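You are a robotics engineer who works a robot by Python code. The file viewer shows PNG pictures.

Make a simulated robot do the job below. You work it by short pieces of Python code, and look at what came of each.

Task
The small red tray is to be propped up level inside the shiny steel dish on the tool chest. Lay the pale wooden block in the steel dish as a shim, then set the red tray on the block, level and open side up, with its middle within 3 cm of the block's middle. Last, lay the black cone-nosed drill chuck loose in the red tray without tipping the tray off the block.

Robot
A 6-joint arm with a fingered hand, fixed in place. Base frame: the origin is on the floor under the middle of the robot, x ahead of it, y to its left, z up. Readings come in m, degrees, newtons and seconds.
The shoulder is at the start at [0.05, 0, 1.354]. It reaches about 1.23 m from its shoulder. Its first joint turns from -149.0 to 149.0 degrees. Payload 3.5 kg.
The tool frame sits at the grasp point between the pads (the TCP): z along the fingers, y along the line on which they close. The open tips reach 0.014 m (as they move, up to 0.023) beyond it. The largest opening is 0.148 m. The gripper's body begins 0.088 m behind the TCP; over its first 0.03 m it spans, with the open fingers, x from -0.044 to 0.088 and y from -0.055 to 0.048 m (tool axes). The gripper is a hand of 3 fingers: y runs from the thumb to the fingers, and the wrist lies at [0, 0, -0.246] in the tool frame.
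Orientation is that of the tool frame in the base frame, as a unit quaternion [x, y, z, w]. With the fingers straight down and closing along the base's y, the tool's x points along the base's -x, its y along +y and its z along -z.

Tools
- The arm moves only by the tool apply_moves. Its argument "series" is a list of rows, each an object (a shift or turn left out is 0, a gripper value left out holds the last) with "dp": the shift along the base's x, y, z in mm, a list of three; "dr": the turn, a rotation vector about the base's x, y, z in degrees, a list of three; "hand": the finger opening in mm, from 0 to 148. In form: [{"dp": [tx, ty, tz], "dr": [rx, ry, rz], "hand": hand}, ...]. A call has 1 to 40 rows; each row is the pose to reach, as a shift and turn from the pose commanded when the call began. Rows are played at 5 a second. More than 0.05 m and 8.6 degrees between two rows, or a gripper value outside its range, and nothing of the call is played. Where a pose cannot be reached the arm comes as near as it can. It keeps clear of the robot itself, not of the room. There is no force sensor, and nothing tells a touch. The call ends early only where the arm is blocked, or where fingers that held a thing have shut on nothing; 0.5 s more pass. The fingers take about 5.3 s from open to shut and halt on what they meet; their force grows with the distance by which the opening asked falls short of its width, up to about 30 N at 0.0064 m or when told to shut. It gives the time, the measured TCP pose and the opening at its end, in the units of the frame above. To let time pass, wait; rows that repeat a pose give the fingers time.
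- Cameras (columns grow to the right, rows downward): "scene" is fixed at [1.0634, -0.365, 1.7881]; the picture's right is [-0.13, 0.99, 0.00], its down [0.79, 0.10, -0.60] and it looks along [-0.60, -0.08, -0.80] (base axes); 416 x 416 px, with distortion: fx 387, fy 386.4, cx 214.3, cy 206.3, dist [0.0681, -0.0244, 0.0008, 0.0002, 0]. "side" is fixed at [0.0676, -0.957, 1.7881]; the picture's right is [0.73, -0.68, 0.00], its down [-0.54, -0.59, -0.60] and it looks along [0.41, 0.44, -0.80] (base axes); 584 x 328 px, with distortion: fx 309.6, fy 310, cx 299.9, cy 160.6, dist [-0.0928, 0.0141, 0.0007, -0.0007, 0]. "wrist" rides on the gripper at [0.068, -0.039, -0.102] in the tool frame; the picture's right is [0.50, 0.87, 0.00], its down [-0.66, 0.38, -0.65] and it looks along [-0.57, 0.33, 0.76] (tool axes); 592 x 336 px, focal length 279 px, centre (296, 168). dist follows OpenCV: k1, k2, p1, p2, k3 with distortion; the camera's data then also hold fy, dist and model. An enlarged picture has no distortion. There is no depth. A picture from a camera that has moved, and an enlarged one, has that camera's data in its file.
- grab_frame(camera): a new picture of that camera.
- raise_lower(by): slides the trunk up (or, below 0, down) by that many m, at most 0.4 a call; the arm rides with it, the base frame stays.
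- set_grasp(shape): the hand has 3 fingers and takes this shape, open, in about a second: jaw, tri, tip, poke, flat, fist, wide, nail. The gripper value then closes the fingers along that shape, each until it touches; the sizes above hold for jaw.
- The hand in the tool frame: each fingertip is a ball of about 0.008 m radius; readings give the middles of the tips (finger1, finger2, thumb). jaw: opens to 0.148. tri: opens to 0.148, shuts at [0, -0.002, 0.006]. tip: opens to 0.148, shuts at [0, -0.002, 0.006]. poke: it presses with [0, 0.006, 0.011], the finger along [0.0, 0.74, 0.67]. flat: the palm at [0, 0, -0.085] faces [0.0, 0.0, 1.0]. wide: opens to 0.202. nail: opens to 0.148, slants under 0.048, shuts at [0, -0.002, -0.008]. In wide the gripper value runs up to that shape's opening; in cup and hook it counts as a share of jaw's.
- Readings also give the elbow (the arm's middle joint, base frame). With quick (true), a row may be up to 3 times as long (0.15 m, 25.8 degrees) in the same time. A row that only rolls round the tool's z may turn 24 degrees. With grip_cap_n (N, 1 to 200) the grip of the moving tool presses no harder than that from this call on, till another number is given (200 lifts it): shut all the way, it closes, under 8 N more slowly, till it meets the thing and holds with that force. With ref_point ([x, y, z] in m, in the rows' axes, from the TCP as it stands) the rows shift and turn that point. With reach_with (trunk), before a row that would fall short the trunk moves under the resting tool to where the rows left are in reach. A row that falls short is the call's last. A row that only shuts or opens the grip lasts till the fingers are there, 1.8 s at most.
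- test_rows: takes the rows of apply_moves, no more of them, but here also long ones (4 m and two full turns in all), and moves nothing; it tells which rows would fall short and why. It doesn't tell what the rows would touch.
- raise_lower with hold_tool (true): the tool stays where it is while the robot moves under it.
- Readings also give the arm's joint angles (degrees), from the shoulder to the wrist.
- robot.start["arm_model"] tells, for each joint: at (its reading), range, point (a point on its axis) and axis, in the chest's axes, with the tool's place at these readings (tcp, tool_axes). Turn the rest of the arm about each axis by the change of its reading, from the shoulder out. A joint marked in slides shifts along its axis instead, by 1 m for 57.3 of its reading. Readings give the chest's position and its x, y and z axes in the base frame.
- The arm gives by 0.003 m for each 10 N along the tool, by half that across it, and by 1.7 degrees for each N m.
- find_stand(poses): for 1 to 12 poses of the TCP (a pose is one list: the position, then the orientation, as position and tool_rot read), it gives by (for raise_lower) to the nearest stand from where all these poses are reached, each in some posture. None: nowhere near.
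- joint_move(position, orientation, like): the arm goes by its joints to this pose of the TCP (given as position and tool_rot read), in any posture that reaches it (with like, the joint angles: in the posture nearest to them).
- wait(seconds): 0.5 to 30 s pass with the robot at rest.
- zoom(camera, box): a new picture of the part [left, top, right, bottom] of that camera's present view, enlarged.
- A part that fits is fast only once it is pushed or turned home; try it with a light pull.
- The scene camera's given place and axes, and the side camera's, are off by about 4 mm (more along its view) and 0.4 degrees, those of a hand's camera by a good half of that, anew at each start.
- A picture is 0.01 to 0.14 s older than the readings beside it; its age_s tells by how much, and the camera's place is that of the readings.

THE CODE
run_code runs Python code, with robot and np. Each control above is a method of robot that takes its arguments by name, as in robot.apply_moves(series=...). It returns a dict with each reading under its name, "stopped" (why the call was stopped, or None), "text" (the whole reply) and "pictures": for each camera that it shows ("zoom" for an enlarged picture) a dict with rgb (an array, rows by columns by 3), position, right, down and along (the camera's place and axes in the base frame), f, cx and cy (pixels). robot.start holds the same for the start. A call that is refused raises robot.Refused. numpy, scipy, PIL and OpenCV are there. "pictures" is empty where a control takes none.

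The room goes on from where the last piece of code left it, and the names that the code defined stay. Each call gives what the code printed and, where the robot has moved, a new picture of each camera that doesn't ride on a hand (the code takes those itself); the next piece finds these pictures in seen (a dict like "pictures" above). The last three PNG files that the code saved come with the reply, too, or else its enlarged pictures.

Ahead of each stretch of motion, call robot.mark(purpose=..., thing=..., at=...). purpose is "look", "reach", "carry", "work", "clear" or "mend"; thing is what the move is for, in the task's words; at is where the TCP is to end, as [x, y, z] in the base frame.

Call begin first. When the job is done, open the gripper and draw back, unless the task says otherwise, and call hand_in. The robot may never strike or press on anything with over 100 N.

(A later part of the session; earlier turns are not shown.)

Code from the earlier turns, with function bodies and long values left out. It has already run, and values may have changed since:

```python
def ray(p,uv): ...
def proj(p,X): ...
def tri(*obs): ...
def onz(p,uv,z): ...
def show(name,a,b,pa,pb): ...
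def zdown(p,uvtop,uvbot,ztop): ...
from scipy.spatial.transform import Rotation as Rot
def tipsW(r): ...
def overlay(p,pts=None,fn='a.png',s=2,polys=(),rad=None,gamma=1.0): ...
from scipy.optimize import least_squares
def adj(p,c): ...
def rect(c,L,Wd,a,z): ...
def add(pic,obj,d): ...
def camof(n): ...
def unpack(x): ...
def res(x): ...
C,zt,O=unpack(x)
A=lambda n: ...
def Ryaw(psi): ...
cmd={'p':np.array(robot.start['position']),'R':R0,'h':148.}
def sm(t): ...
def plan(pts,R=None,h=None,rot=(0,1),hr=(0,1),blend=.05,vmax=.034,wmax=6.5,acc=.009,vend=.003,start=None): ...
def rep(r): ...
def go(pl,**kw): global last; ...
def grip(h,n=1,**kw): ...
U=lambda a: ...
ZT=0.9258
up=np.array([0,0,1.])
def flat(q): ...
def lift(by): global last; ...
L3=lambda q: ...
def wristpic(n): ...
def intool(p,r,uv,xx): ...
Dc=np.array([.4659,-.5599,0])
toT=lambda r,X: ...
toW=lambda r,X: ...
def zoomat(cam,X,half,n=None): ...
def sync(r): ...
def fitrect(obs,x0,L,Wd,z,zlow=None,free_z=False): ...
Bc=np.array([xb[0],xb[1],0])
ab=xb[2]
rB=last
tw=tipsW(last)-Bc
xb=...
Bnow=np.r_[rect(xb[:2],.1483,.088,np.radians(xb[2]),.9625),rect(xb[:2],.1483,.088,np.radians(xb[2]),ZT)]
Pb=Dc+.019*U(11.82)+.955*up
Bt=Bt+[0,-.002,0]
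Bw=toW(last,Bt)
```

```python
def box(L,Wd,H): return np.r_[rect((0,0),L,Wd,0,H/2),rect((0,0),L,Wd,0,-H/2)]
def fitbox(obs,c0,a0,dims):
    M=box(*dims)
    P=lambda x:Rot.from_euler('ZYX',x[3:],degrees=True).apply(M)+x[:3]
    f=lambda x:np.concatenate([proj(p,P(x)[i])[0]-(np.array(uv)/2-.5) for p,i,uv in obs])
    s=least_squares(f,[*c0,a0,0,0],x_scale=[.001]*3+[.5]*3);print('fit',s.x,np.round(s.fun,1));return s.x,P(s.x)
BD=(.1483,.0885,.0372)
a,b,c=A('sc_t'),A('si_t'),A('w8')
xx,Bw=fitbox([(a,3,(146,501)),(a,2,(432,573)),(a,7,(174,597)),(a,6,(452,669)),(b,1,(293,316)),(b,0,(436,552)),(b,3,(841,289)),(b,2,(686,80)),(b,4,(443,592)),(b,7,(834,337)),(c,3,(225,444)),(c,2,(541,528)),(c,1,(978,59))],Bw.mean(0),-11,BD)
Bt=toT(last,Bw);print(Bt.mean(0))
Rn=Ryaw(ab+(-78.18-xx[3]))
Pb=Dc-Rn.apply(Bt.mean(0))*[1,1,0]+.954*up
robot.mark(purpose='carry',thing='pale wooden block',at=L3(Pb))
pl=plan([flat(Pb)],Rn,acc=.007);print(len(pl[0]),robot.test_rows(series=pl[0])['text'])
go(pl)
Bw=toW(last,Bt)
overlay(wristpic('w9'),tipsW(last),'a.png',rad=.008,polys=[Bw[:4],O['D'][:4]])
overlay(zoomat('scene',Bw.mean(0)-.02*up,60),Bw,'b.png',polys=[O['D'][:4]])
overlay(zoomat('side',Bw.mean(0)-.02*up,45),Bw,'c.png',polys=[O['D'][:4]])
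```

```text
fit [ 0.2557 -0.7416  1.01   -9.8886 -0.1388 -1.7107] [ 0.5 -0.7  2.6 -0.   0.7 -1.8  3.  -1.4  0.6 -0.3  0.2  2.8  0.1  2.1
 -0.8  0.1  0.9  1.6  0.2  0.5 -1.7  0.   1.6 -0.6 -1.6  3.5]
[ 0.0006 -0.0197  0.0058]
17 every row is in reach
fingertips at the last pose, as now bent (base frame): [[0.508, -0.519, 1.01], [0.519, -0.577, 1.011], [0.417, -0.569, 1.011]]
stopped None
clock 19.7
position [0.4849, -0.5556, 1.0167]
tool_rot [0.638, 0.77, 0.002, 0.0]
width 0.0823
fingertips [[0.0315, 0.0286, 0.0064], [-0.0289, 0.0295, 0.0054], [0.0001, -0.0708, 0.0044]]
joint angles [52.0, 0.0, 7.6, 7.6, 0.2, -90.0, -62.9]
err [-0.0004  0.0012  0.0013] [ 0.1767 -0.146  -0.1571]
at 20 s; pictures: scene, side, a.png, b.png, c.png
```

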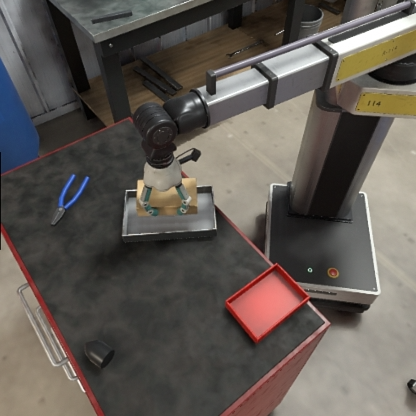

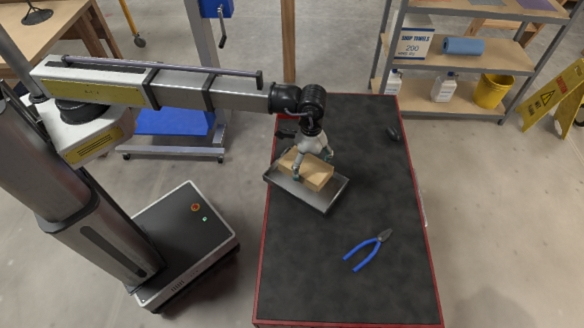

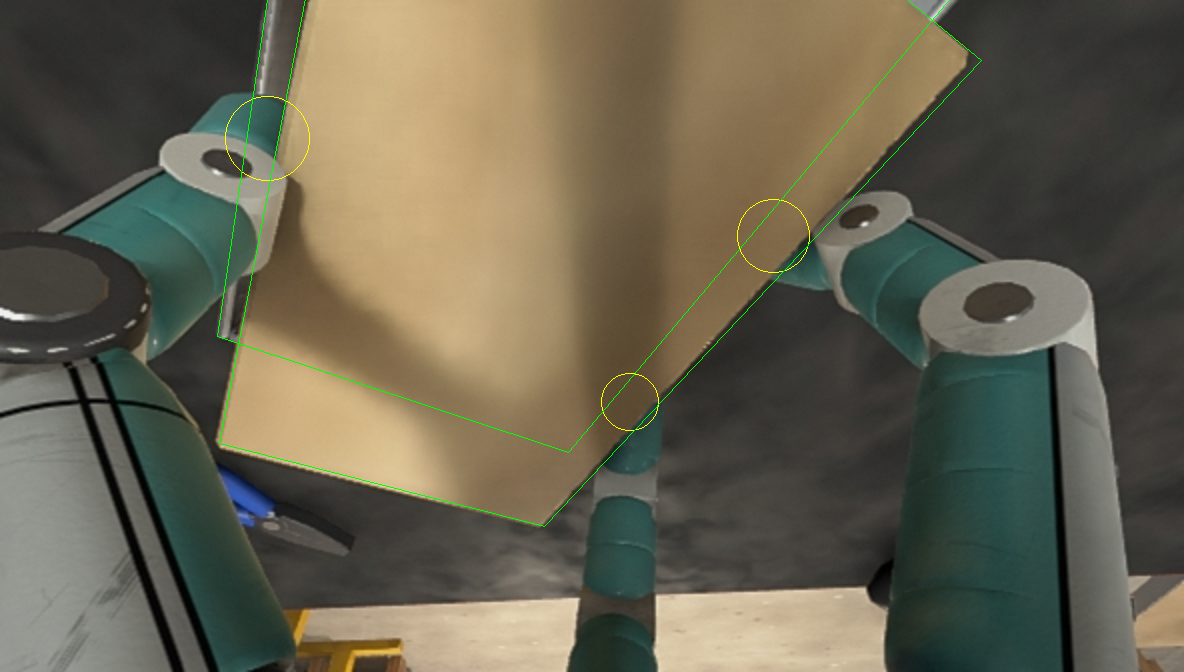

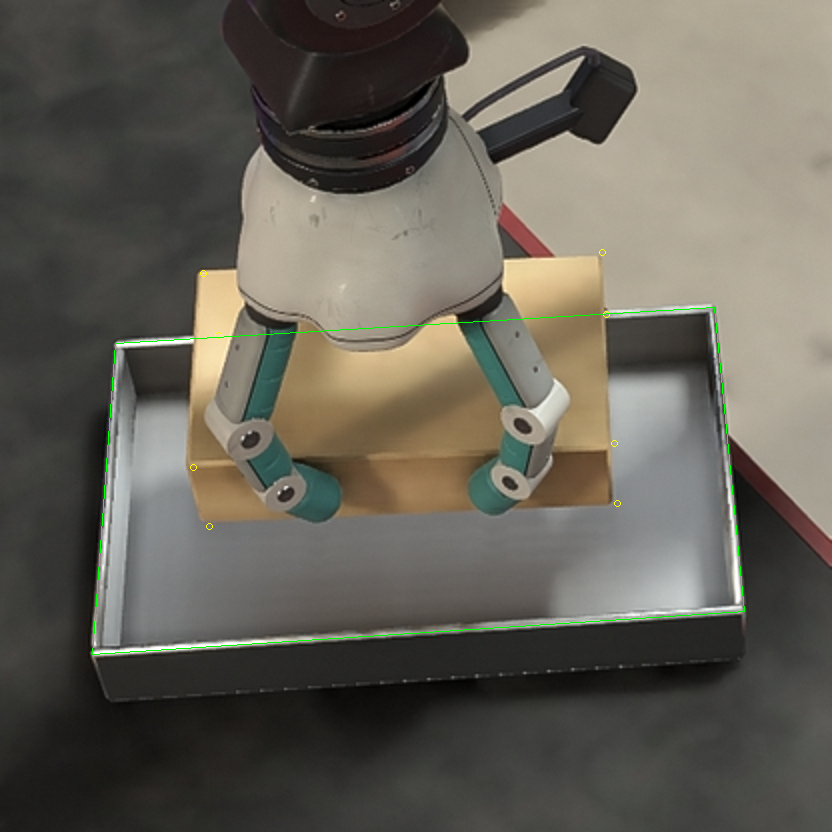

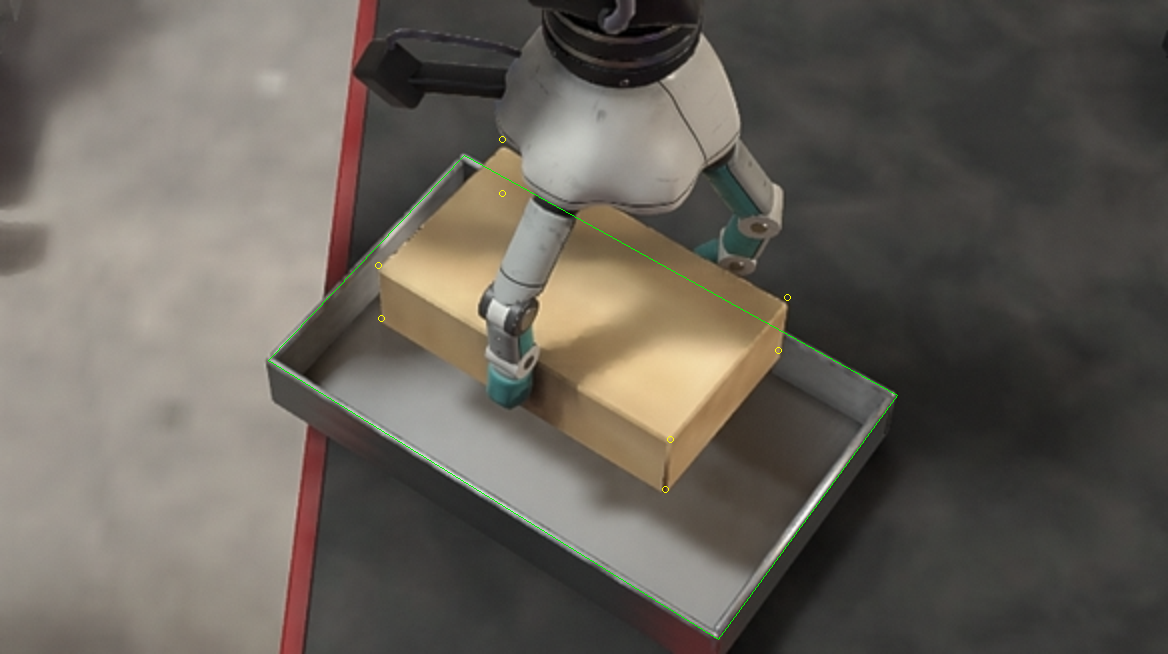

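```python
a,b,c=A('sc_t'),A('si_t'),A('w9')
xx,Bw=fitbox([(a,3,(199,270)),(a,0,(599,256)),(a,2,(187,461)),(a,1,(610,448)),(a,6,(203,522)),(a,5,(610,505)),(b,0,(379,271)),(b,1,(502,146)),(b,2,(788,303)),(b,3,(668,444)),(b,7,(664,493)),(b,4,(382,321)),(c,3,(217,445)),(c,2,(538,526)),(c,1,(969,55))],Bw.mean(0),-78,BD)
Bt=toT(last,Bw)
print(Bw[4:,2],'centre off',(xx[:3]-Dc)@U(-78.18),(xx[:3]-Dc)@U(11.82))
print('tips across',(tipsW(last)-Dc)@U(11.82))
print('floor',zdown(A('sc_dc'),np.array((213,143))/2,np.array((240,236))/2,.9589), onz(A('sc_dc'),np.array((213,143))/2,.9589)-O['D'][3])
print(zdown(A('si_dish'),(241,56),(242,75),.9589))
# DIP knuckle of finger2 (outer side disc)
X,e=tri((a,np.array((286,494))/2),(b,np.array((738,267))/2));print(X,e,(X-Dc)@U(11.82))
```

```text
fit [  0.4647  -0.5598   1.0098 -78.7327  -0.9677  -1.446 ] [ 1.8  0.3  1.4 -0.6  2.1  1.6  1.  -1.1  1.4  0.8  1.8  0.1 -0.1 -0.1
  0.7 -0.6 -0.2 -1.2  0.9 -1.   0.7  0.   0.6  1.5 -2.1 -0.9  0.5  1.
 -1.7  2.1]
[0.9911 0.9889 0.9914 0.9936] centre off -0.00035066544893422265 -0.0011706344328419587
tips across [ 0.0487  0.0484 -0.0513]
floor (np.float64(0.9266), np.float64(0.4)) [0.0026 0.0037 0.    ]
(np.float64(0.9264), np.float64(0.3))
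[ 0.5256 -0.5914  1.0183] 0.0016500787782743741 0.05200975641693488
at 20 s; pictures: none, as the robot has not moved
```

```python
lift(-.063)
Bw=toW(last,Bt);print(Bw[4:,2])
overlay(wristpic('w10'),tipsW(last),'a.png',rad=.008,polys=[Bw[:4],O['D'][:4]])
overlay(zoomat('scene',Bw.mean(0),55),Bw,'b.png',polys=[O['D'][:4]])
overlay(zoomat('side',Bw.mean(0),40),Bw,'c.png',polys=[O['D'][:4]])
```

```text
stopped None
clock 21.0
position [0.4833, -0.5554, 0.9536]
tool_rot [0.637, 0.771, 0.003, 0.003]
width 0.083
fingertips [[0.0298, 0.0292, 0.006], [-0.0282, 0.0286, 0.0041], [0.0009, -0.0694, 0.0034]]
joint angles [52.2, 0.0, 7.6, 7.6, 0.4, -89.9, -63.0]
err [-0.002   0.0014  0.0012]
[0.9274 0.9257 0.9287 0.9304]
at 21 s; pictures: scene, side, a.png, b.png, c.png
```

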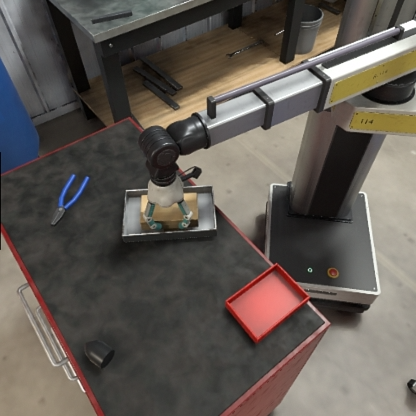

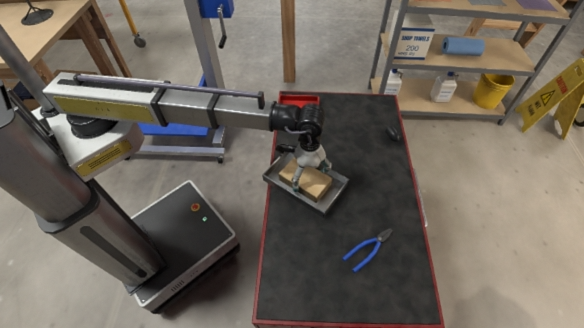

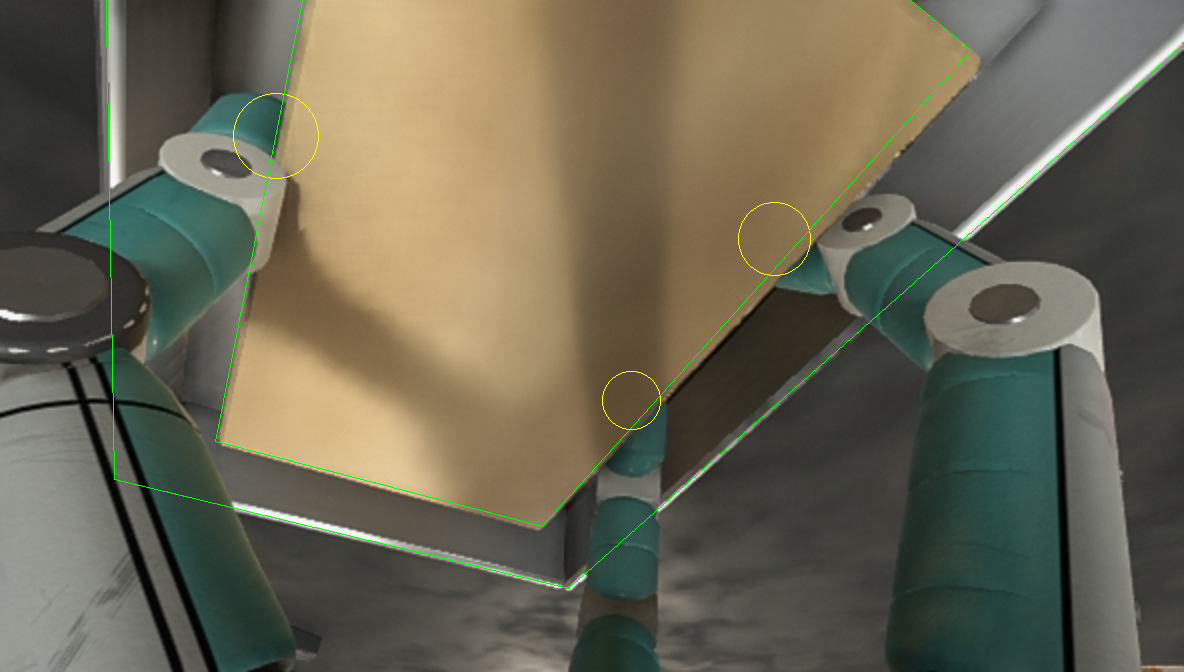

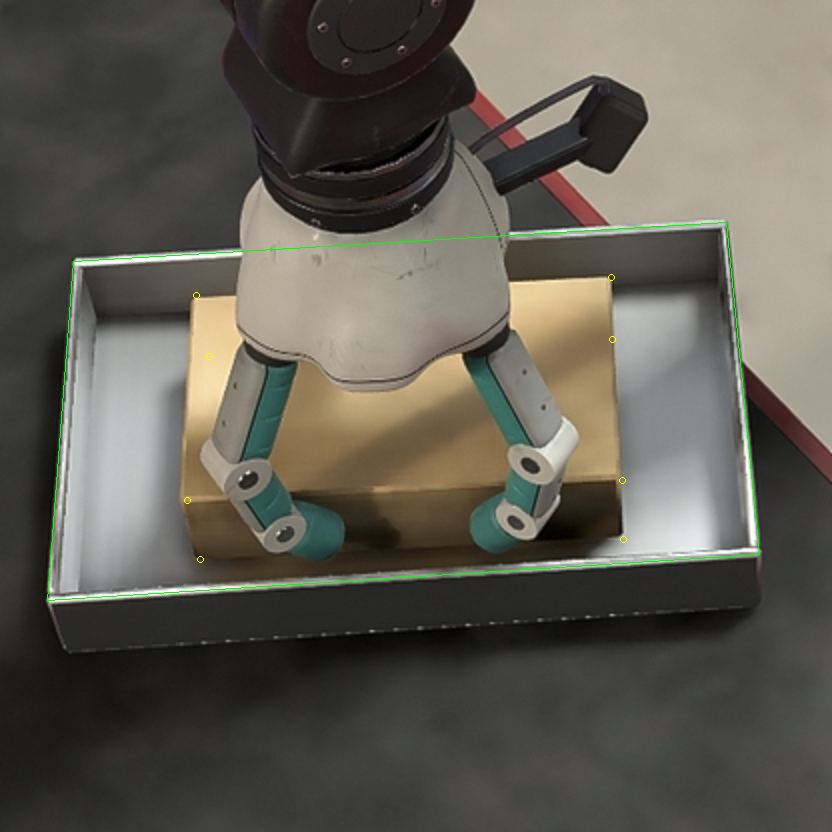

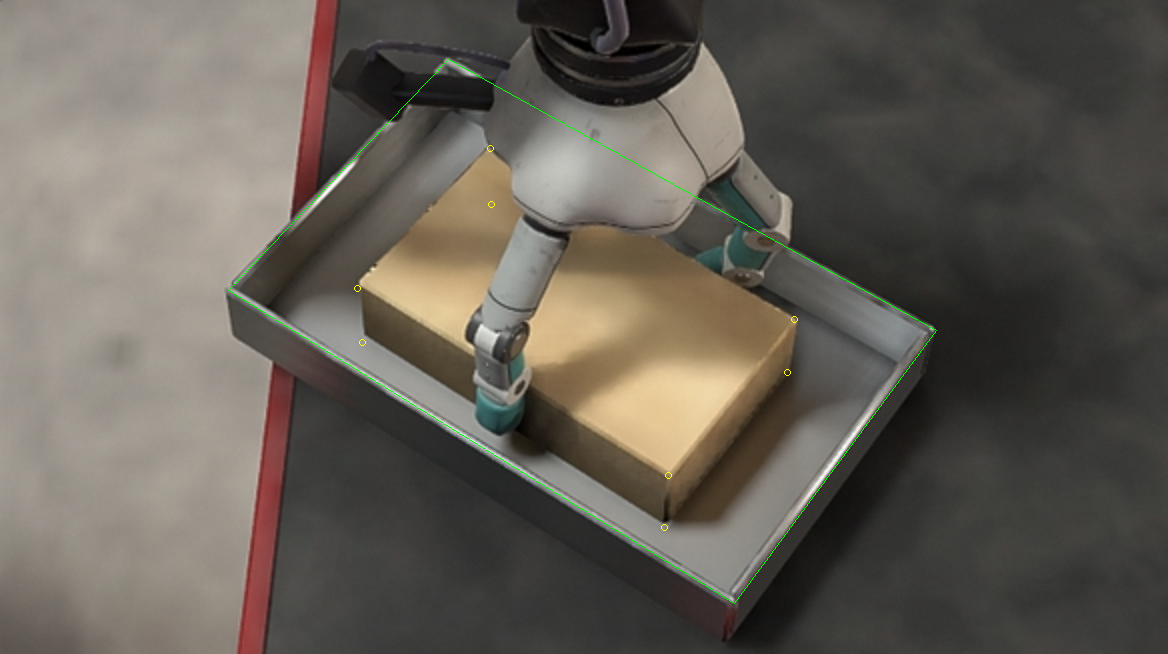

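```python
robot.mark(purpose='clear',thing='pale wooden block',at=L3(cmd['p']+.06*up))
grip(132)
print('tips across',(tipsW(last)-Dc)@U(11.82))
overlay(wristpic('w11'),tipsW(last),'a.png',rad=.008,polys=[Bw[:4],O['D'][:4]])
overlay(zoomat('scene',Bw.mean(0),55),Bw,'b.png',polys=[O['D'][:4]])
overlay(zoomat('side',Bw.mean(0),40),Bw,'c.png',polys=[O['D'][:4]])
```

```text
stopped None
clock 23.9
position [0.4847, -0.5556, 0.954]
tool_rot [0.637, 0.771, -0.001, -0.002]
width 0.1333
fingertips [[0.0639, 0.0363, 0.0057], [-0.0634, 0.0371, 0.0063], [-0.0002, -0.0739, 0.0058]]
joint angles [51.9, 0.0, 7.6, 7.6, -0.1, -90.2, -62.8]
err [-0.0006  0.0012  0.0016] [0.0576 0.2496 0.0042]
tips across [ 0.0566  0.0553 -0.0546]
at 24 s; pictures: scene, side, a.png, b.png, c.png
```

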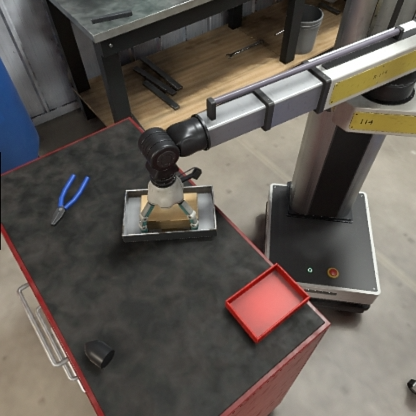

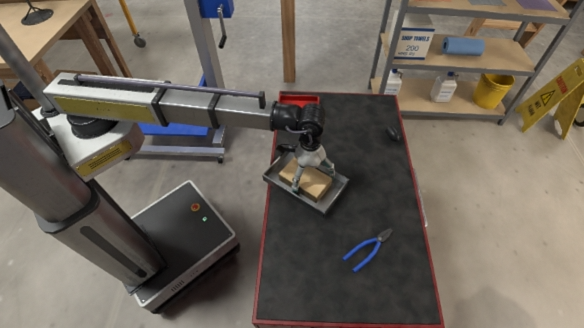

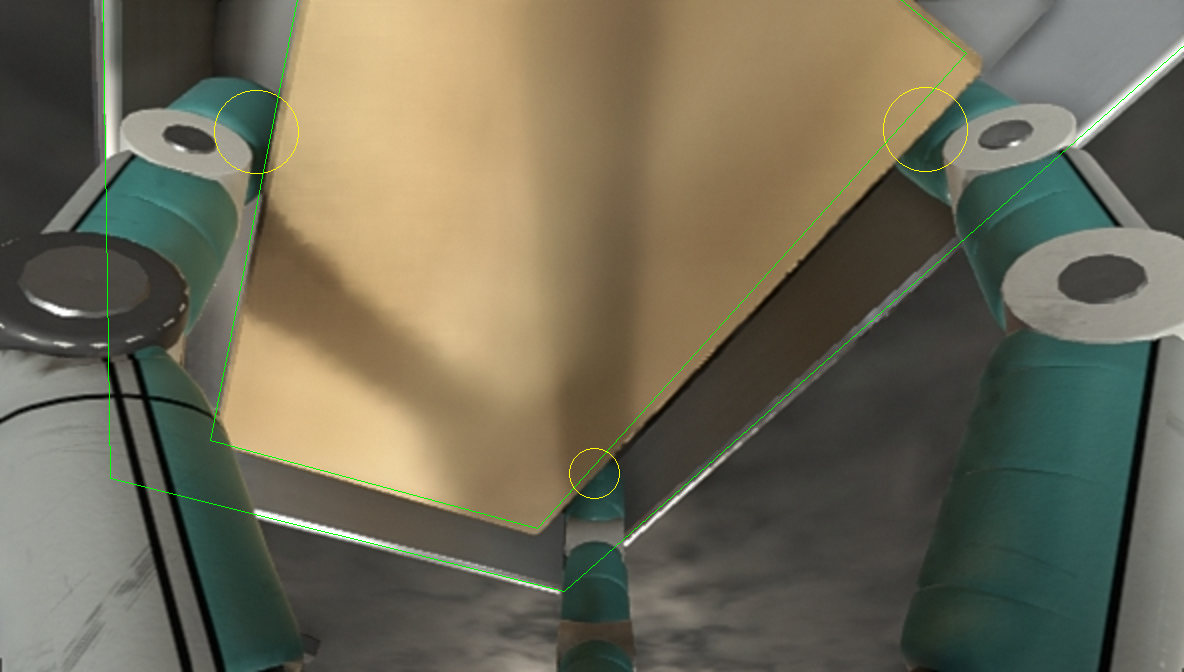

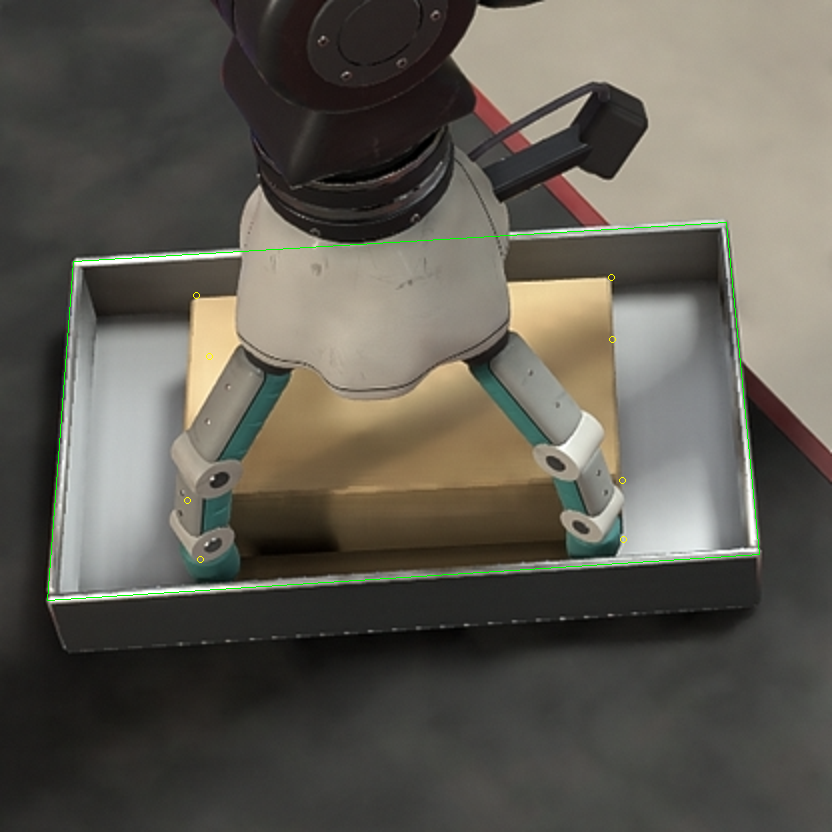

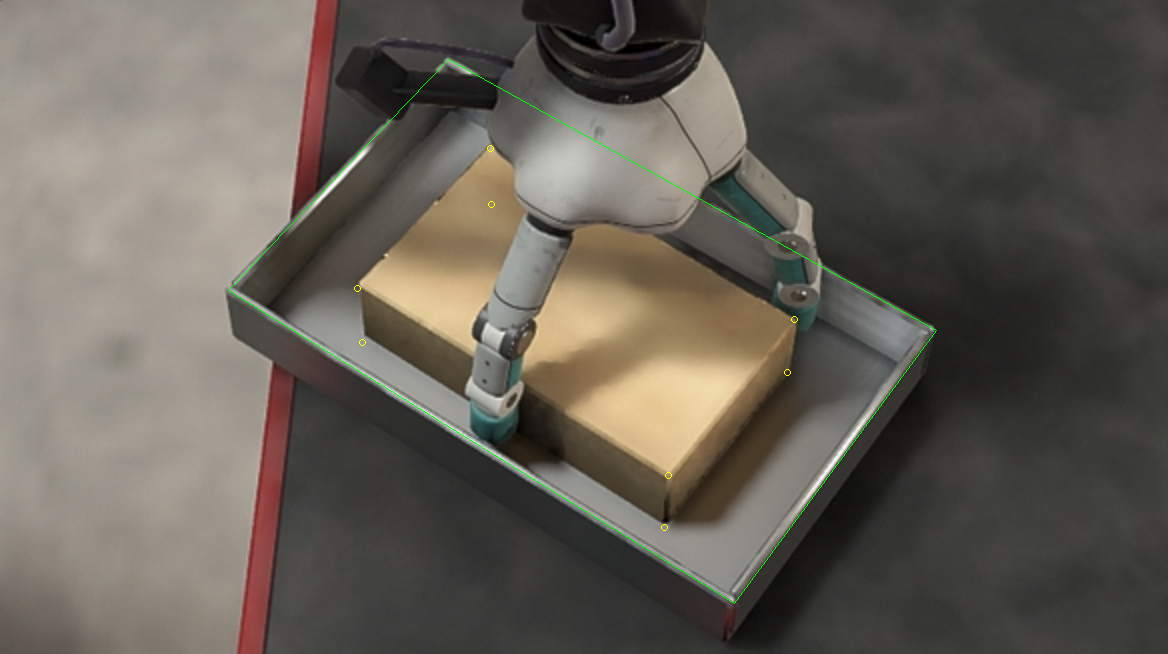

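```python
lift(.06)
Tc=np.array([.6841,-.2896,0]);at=-45.04
Gt=Tc-.0195*U(at)+.946*up
robot.mark(purpose='reach',thing='small red tray',at=L3(Gt))
pl=plan([flat(Gt)],Ryaw(at-90),148,hr=(0,.3),vmax=.04);print(len(pl[0]));t=robot.test_rows(series=pl[0])['text'];print(t)
assert 'every row' in t
go(pl)
tw=tipsW(last)-Tc
print('along',tw@U(at),'across',tw@U(at+90))
overlay(wristpic('w12'),tipsW(last)*[1,1,0]+.9537*up,'a.png',rad=.008,polys=[O['T'][:4],O['T'][4:]])
overlay(zoomat('scene',Bw.mean(0),52,'sc_B'),None,'b.png')
overlay(zoomat('side',Bw.mean(0),36,'si_B'),None,'c.png')
```

```text
stopped None
clock 25.0
position [0.4837, -0.5554, 1.0131]
tool_rot [0.637, 0.771, -0.001, -0.002]
width 0.1329
fingertips [[0.0639, 0.0363, 0.0057], [-0.0634, 0.0371, 0.0063], [-0.0002, -0.0739, 0.0058]]
joint angles [52.0, 0.0, 7.6, 7.6, -0.1, -90.2, -62.8]
err [-0.0016  0.0014  0.0007]
16
every row is in reach
fingertips at the last pose, as now bent (base frame): [[0.741, -0.255, 1.007], [0.65, -0.346, 1.007], [0.617, -0.222, 1.007]]
stopped None
clock 28.6
position [0.6687, -0.2756, 1.0128]
tool_rot [0.924, 0.382, -0.002, 0.0]
width 0.1478
fingertips [[0.0707, 0.0411, 0.0063], [-0.0714, 0.0412, 0.0055], [0.0, -0.0827, 0.0059]]
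joint angles [23.9, 0.0, 6.8, 6.8, -0.3, -90.2, 21.1]
err [-0.0016  0.0002  0.0004] [-0.0876  0.2118 -0.0376]
along [ 0.0203  0.0204 -0.1035] across [ 0.0696 -0.0725 -0.001 ]
at 29 s; pictures: scene, side, a.png, b.png, c.png
```

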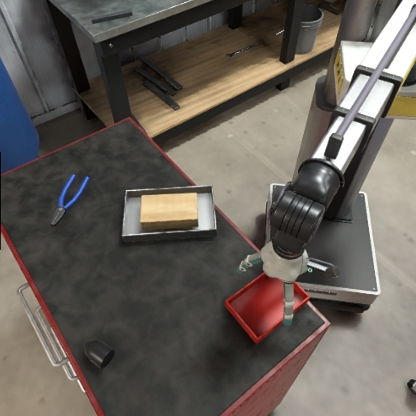

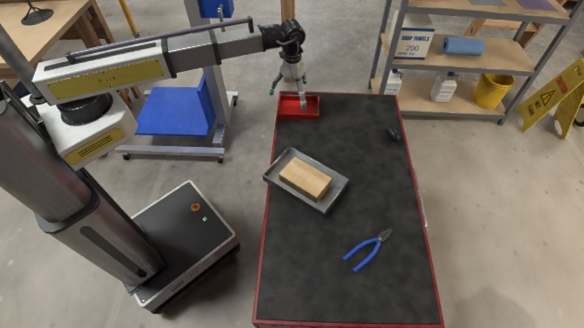

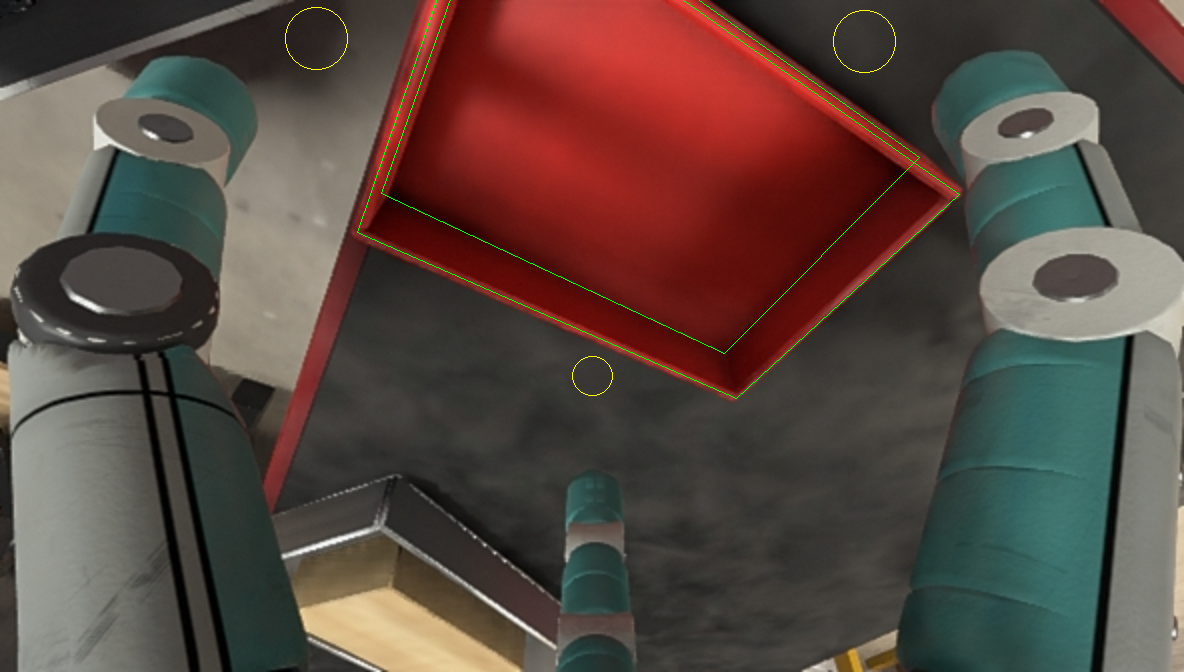

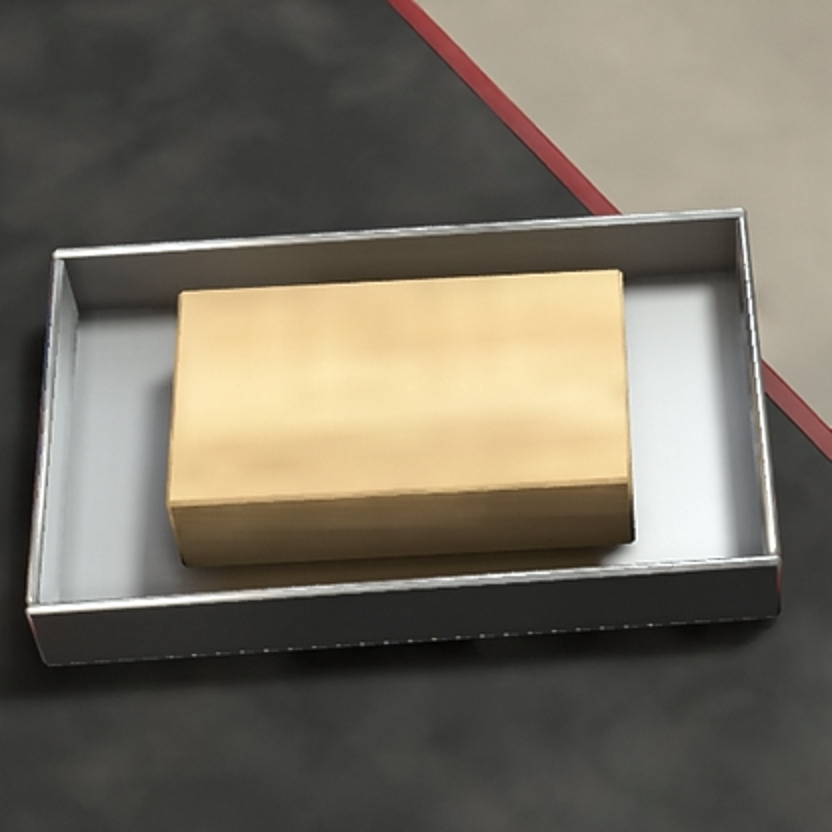

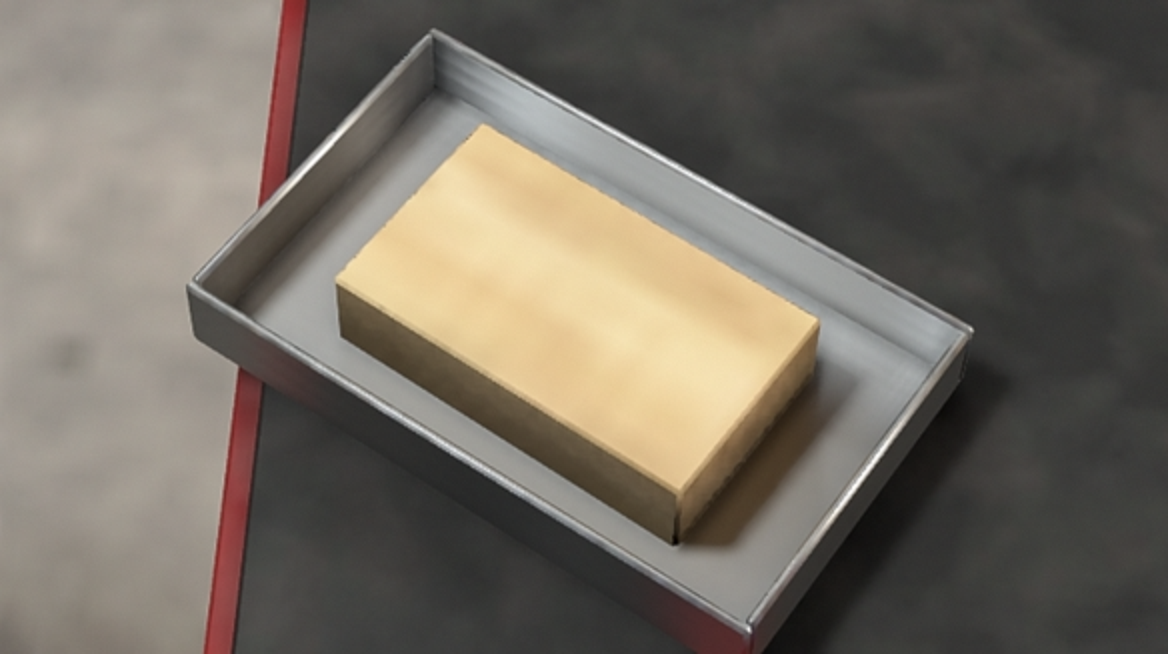

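```python
a,b=A('sc_B'),A('si_B')
xB,BW=fitbox([(a,3,(179,291)),(a,0,(622,270)),(a,2,(166,503)),(a,1,(632,479)),(a,6,(184,567)),(a,5,(632,541)),(b,0,(335,279)),(b,1,(482,123)),(b,2,(821,320)),(b,3,(680,491)),(b,7,(676,543)),(b,4,(341,335))],Bw.mean(0),-78,BD)
print('block top',BW[:4,2])
lift(.946-cmd['p'][2])
grip(0,grip_cap_n=15)
rT=last
tw=tipsW(last)-Tc
print('along',tw@U(at),'across',tw@U(at+90),tw[:,2])
overlay(wristpic('w13'),tipsW(last),'a.png',rad=.008,polys=[O['T'][:4]])
overlay(zoomat('scene',O['T'].mean(0),55),tipsW(last),'b.png',rad=.008,polys=[O['T'][:4]])
overlay(zoomat('side',O['T'].mean(0),28),tipsW(last),'c.png',rad=.008,polys=[O['T'][:4]])
```

```text
fit [  0.4644  -0.5602   0.9491 -78.9366  -0.1825  -0.1014] [ 1.6 -1.4 -0.8 -1.4  1.6 -0.1 -0.6  0.2  0.9 -0.   1.   1.3  0.6 -0.1
  1.5 -1.   0.9 -1.7  0.6  0.7  0.2  2.2  0.3  1.1]
block top [0.9675 0.9673 0.9678 0.968 ]
stopped None
clock 29.9
position [0.6685, -0.2752, 0.9465]
tool_rot [0.924, 0.383, -0.002, 0.0]
width 0.1478
fingertips [[0.0707, 0.0411, 0.0063], [-0.0714, 0.0412, 0.0055], [0.0, -0.0827, 0.0059]]
joint angles [23.9, 0.0, 6.8, 6.8, -0.2, -90.2, 21.0]
err [-0.0018  0.0006  0.0005]
stopped None
clock 32.2
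position [0.6685, -0.2753, 0.9466]
tool_rot [0.924, 0.383, -0.002, -0.001]
width 0.1231
fingertips [[0.061, 0.034, 0.0062], [-0.0587, 0.0343, 0.0065], [0.0005, -0.0659, 0.0074]]
joint angles [23.9, 0.0, 6.8, 6.8, -0.2, -90.2, 20.9]
err [-0.0018  0.0005  0.0006] [0.0182 0.2555 0.0682]
along [ 0.0128  0.0132 -0.0871] across [ 0.0601 -0.0596 -0.0005] [0.9401 0.9402 0.9394]
at 32 s; pictures: scene, side, a.png, b.png, c.png
```

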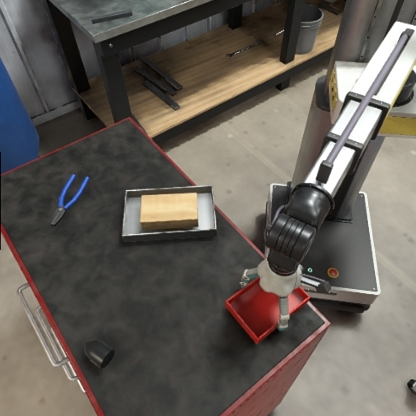

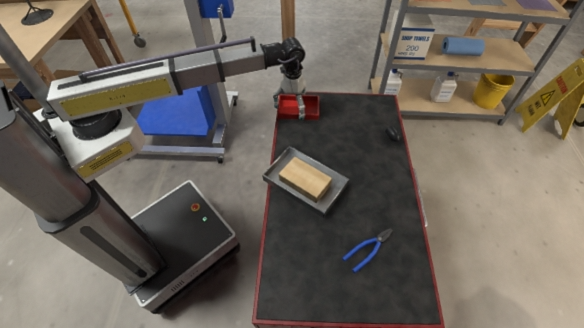

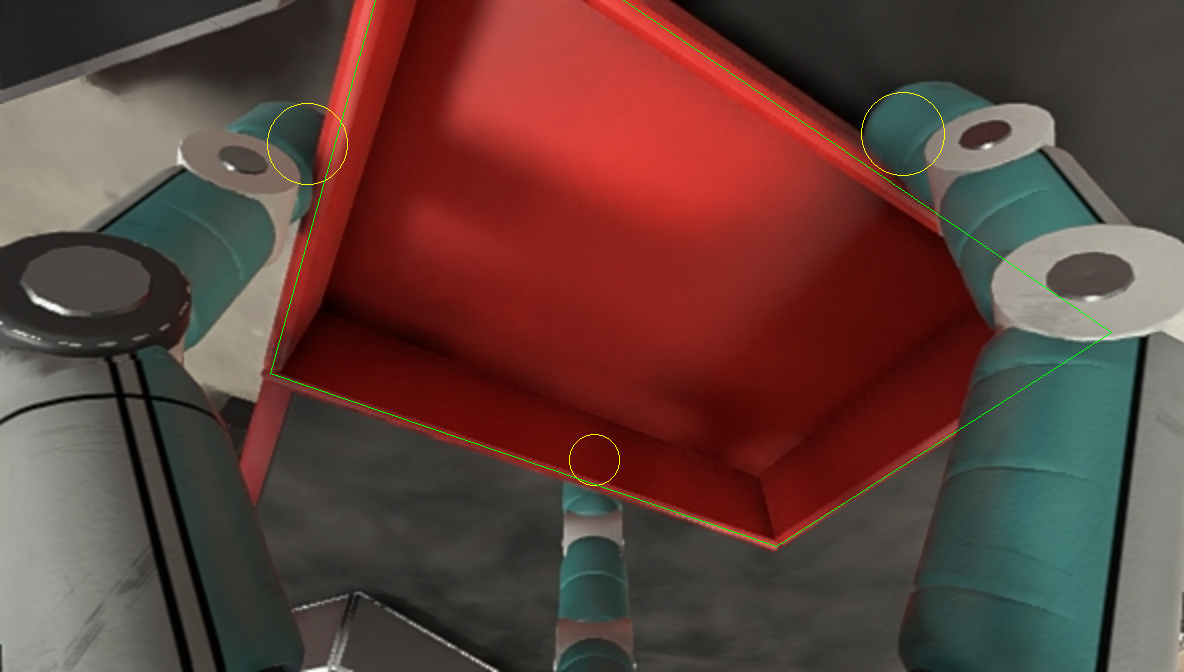

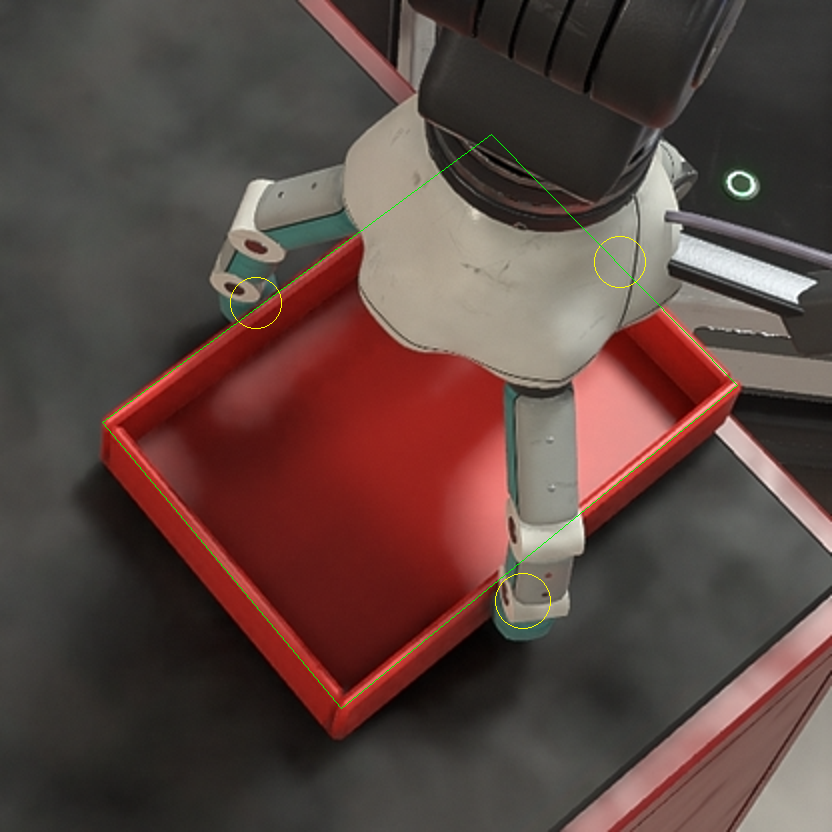

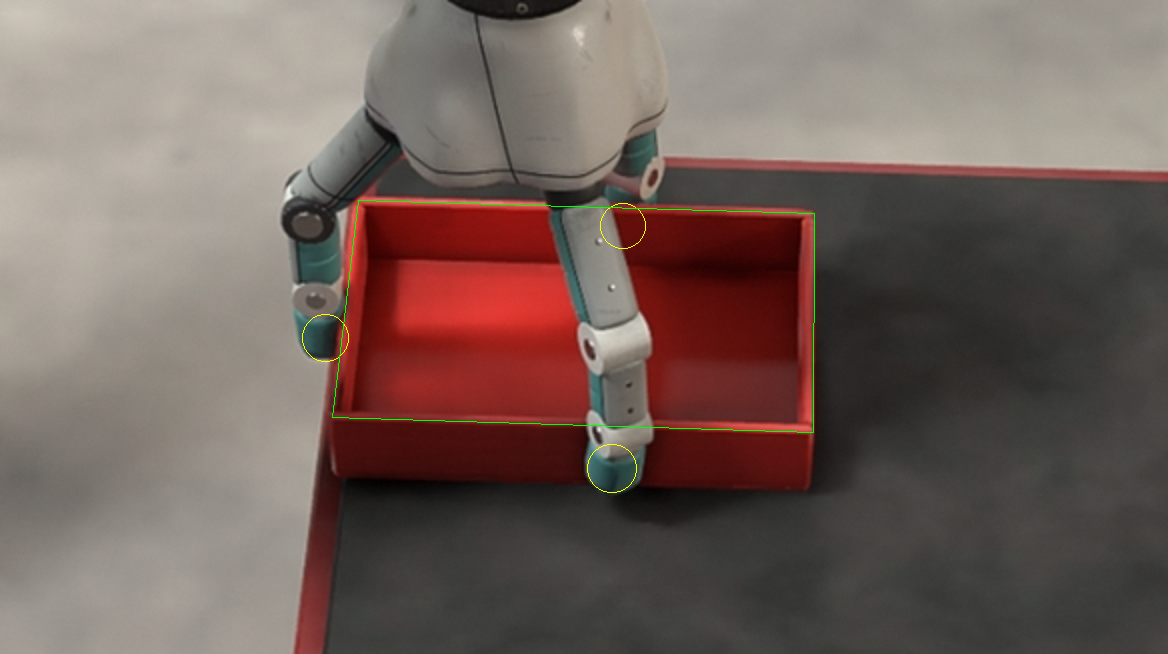

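```python
Tt=toT(rT,O['T']);print(Tt.mean(0))
Bc2=np.array([xB[0],xB[1],0])
Rn=Ryaw(xB[3]-90)
Pt=Bc2-Rn.apply(Tt.mean(0))*[1,1,0]+.9875*up
robot.mark(purpose='carry',thing='small red tray',at=L3(Pt))
lift(.07)
Tw=toW(last,Tt)
overlay(wristpic('w14'),tipsW(last),'a.png',rad=.008,polys=[Tw[:4]])
overlay(zoomat('scene',Tw.mean(0),55),Tw,'b.png')
overlay(zoomat('side',Tw.mean(0),28),Tw,'c.png')
```

```text
[0.0009 0.0212 0.0068]
stopped None
clock 33.4
position [0.6683, -0.2748, 1.0189]
tool_rot [0.924, 0.383, -0.002, -0.001]
width 0.1229
fingertips [[0.061, 0.034, 0.0062], [-0.0587, 0.0343, 0.0065], [0.0005, -0.0659, 0.0074]]
joint angles [23.9, 0.0, 6.8, 6.8, -0.2, -90.2, 21.0]
err [-0.002   0.001   0.0029]
at 33 s; pictures: scene, side, a.png, b.png, c.png
```

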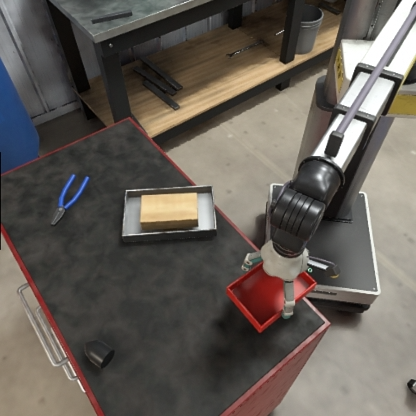

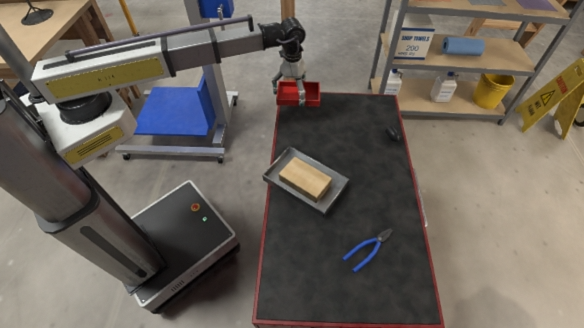

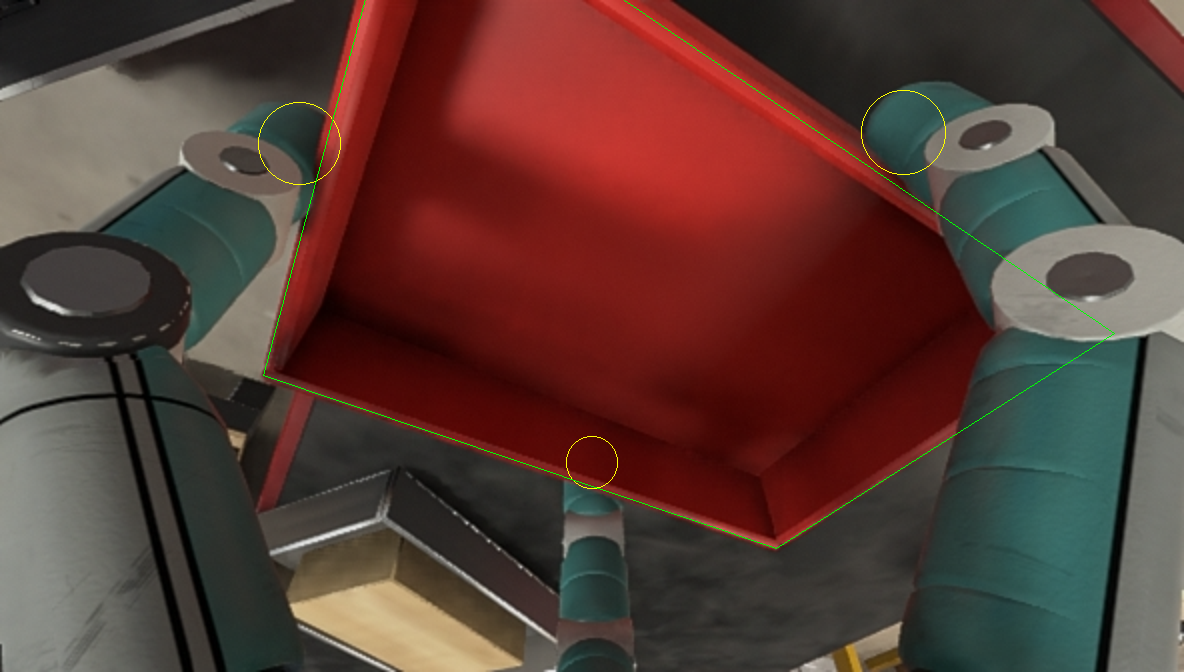

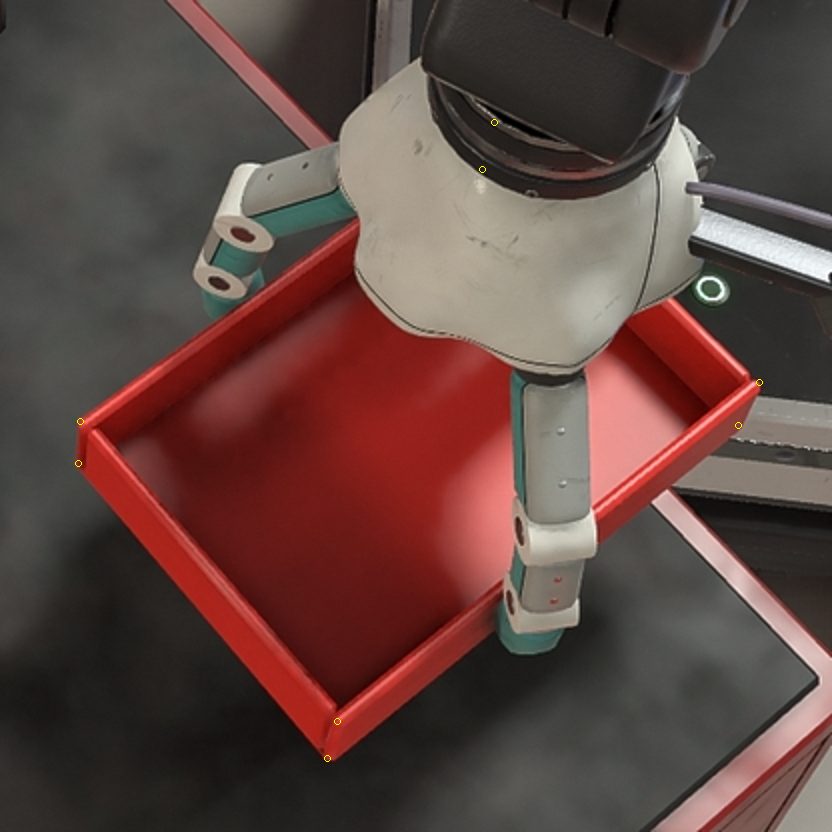

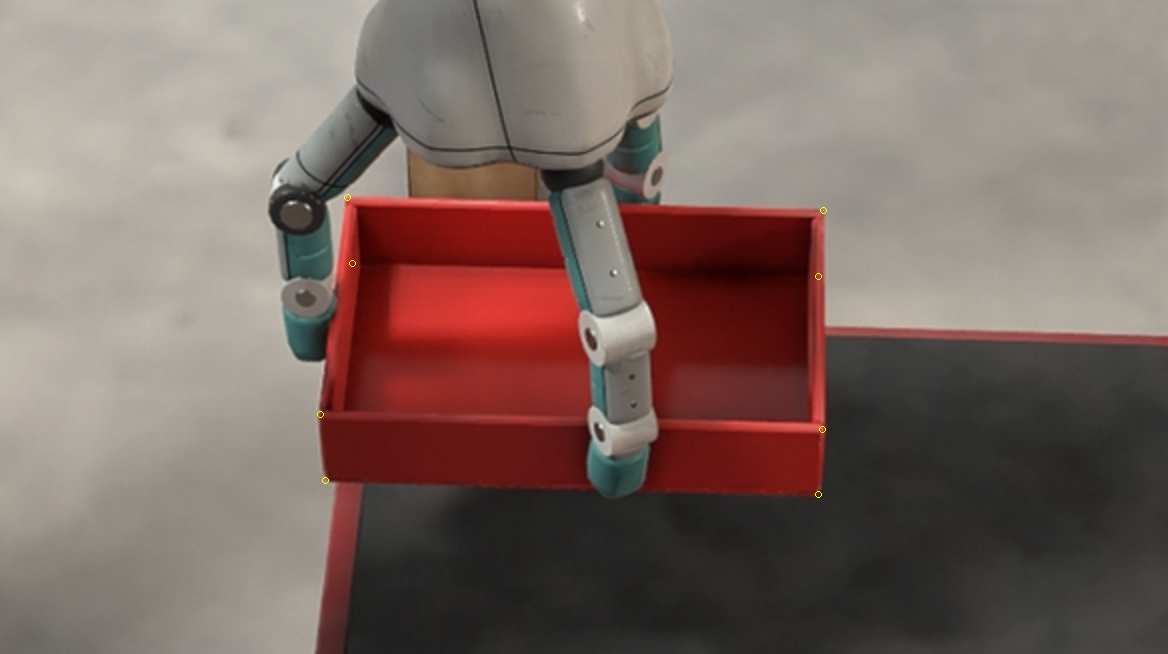

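```python
cmd['p']=cmd['p']+[-.0013,.0008,0];cmd['p'][2]=1.0185
pl=plan([flat(Pt)],Rn,vmax=.036,acc=.008);t=robot.test_rows(series=pl[0])['text'];print(len(pl[0]),t)
assert 'every row' in t
go(pl)
Tw=toW(last,Tt);print(Tw.mean(0)-Bc2,Tw[4:,2])
overlay(wristpic('w15'),tipsW(last),'a.png',rad=.008,polys=[Tw[:4],O['D'][:4]])
overlay(zoomat('scene',Tw.mean(0)-.02*up,55),Tw,'b.png')
overlay(zoomat('side',Tw.mean(0)-.02*up,40),Tw,'c.png')
```

```text
15 every row is in reach
fingertips at the last pose, as now bent (base frame): [[0.525, -0.561, 1.009], [0.407, -0.584, 1.01], [0.446, -0.475, 1.01]]
stopped None
clock 35.3
position [0.5534, -0.4192, 1.0174]
tool_rot [0.975, 0.222, 0.0, -0.003]
width 0.1229
fingertips [[0.0605, 0.035, 0.0069], [-0.0587, 0.0343, 0.0065], [-0.0004, -0.0657, 0.0073]]
joint angles [39.9, 0.0, 6.2, 6.2, 0.3, -90.2, 24.5]
err [ 0.094   0.1204 -0.0011] [ 0.3431  0.0332 14.5908]
[0.0991 0.1223 1.0105] [0.9965 0.997  0.9966 0.9961]
at 35 s; pictures: scene, side, a.png, b.png, c.png
```

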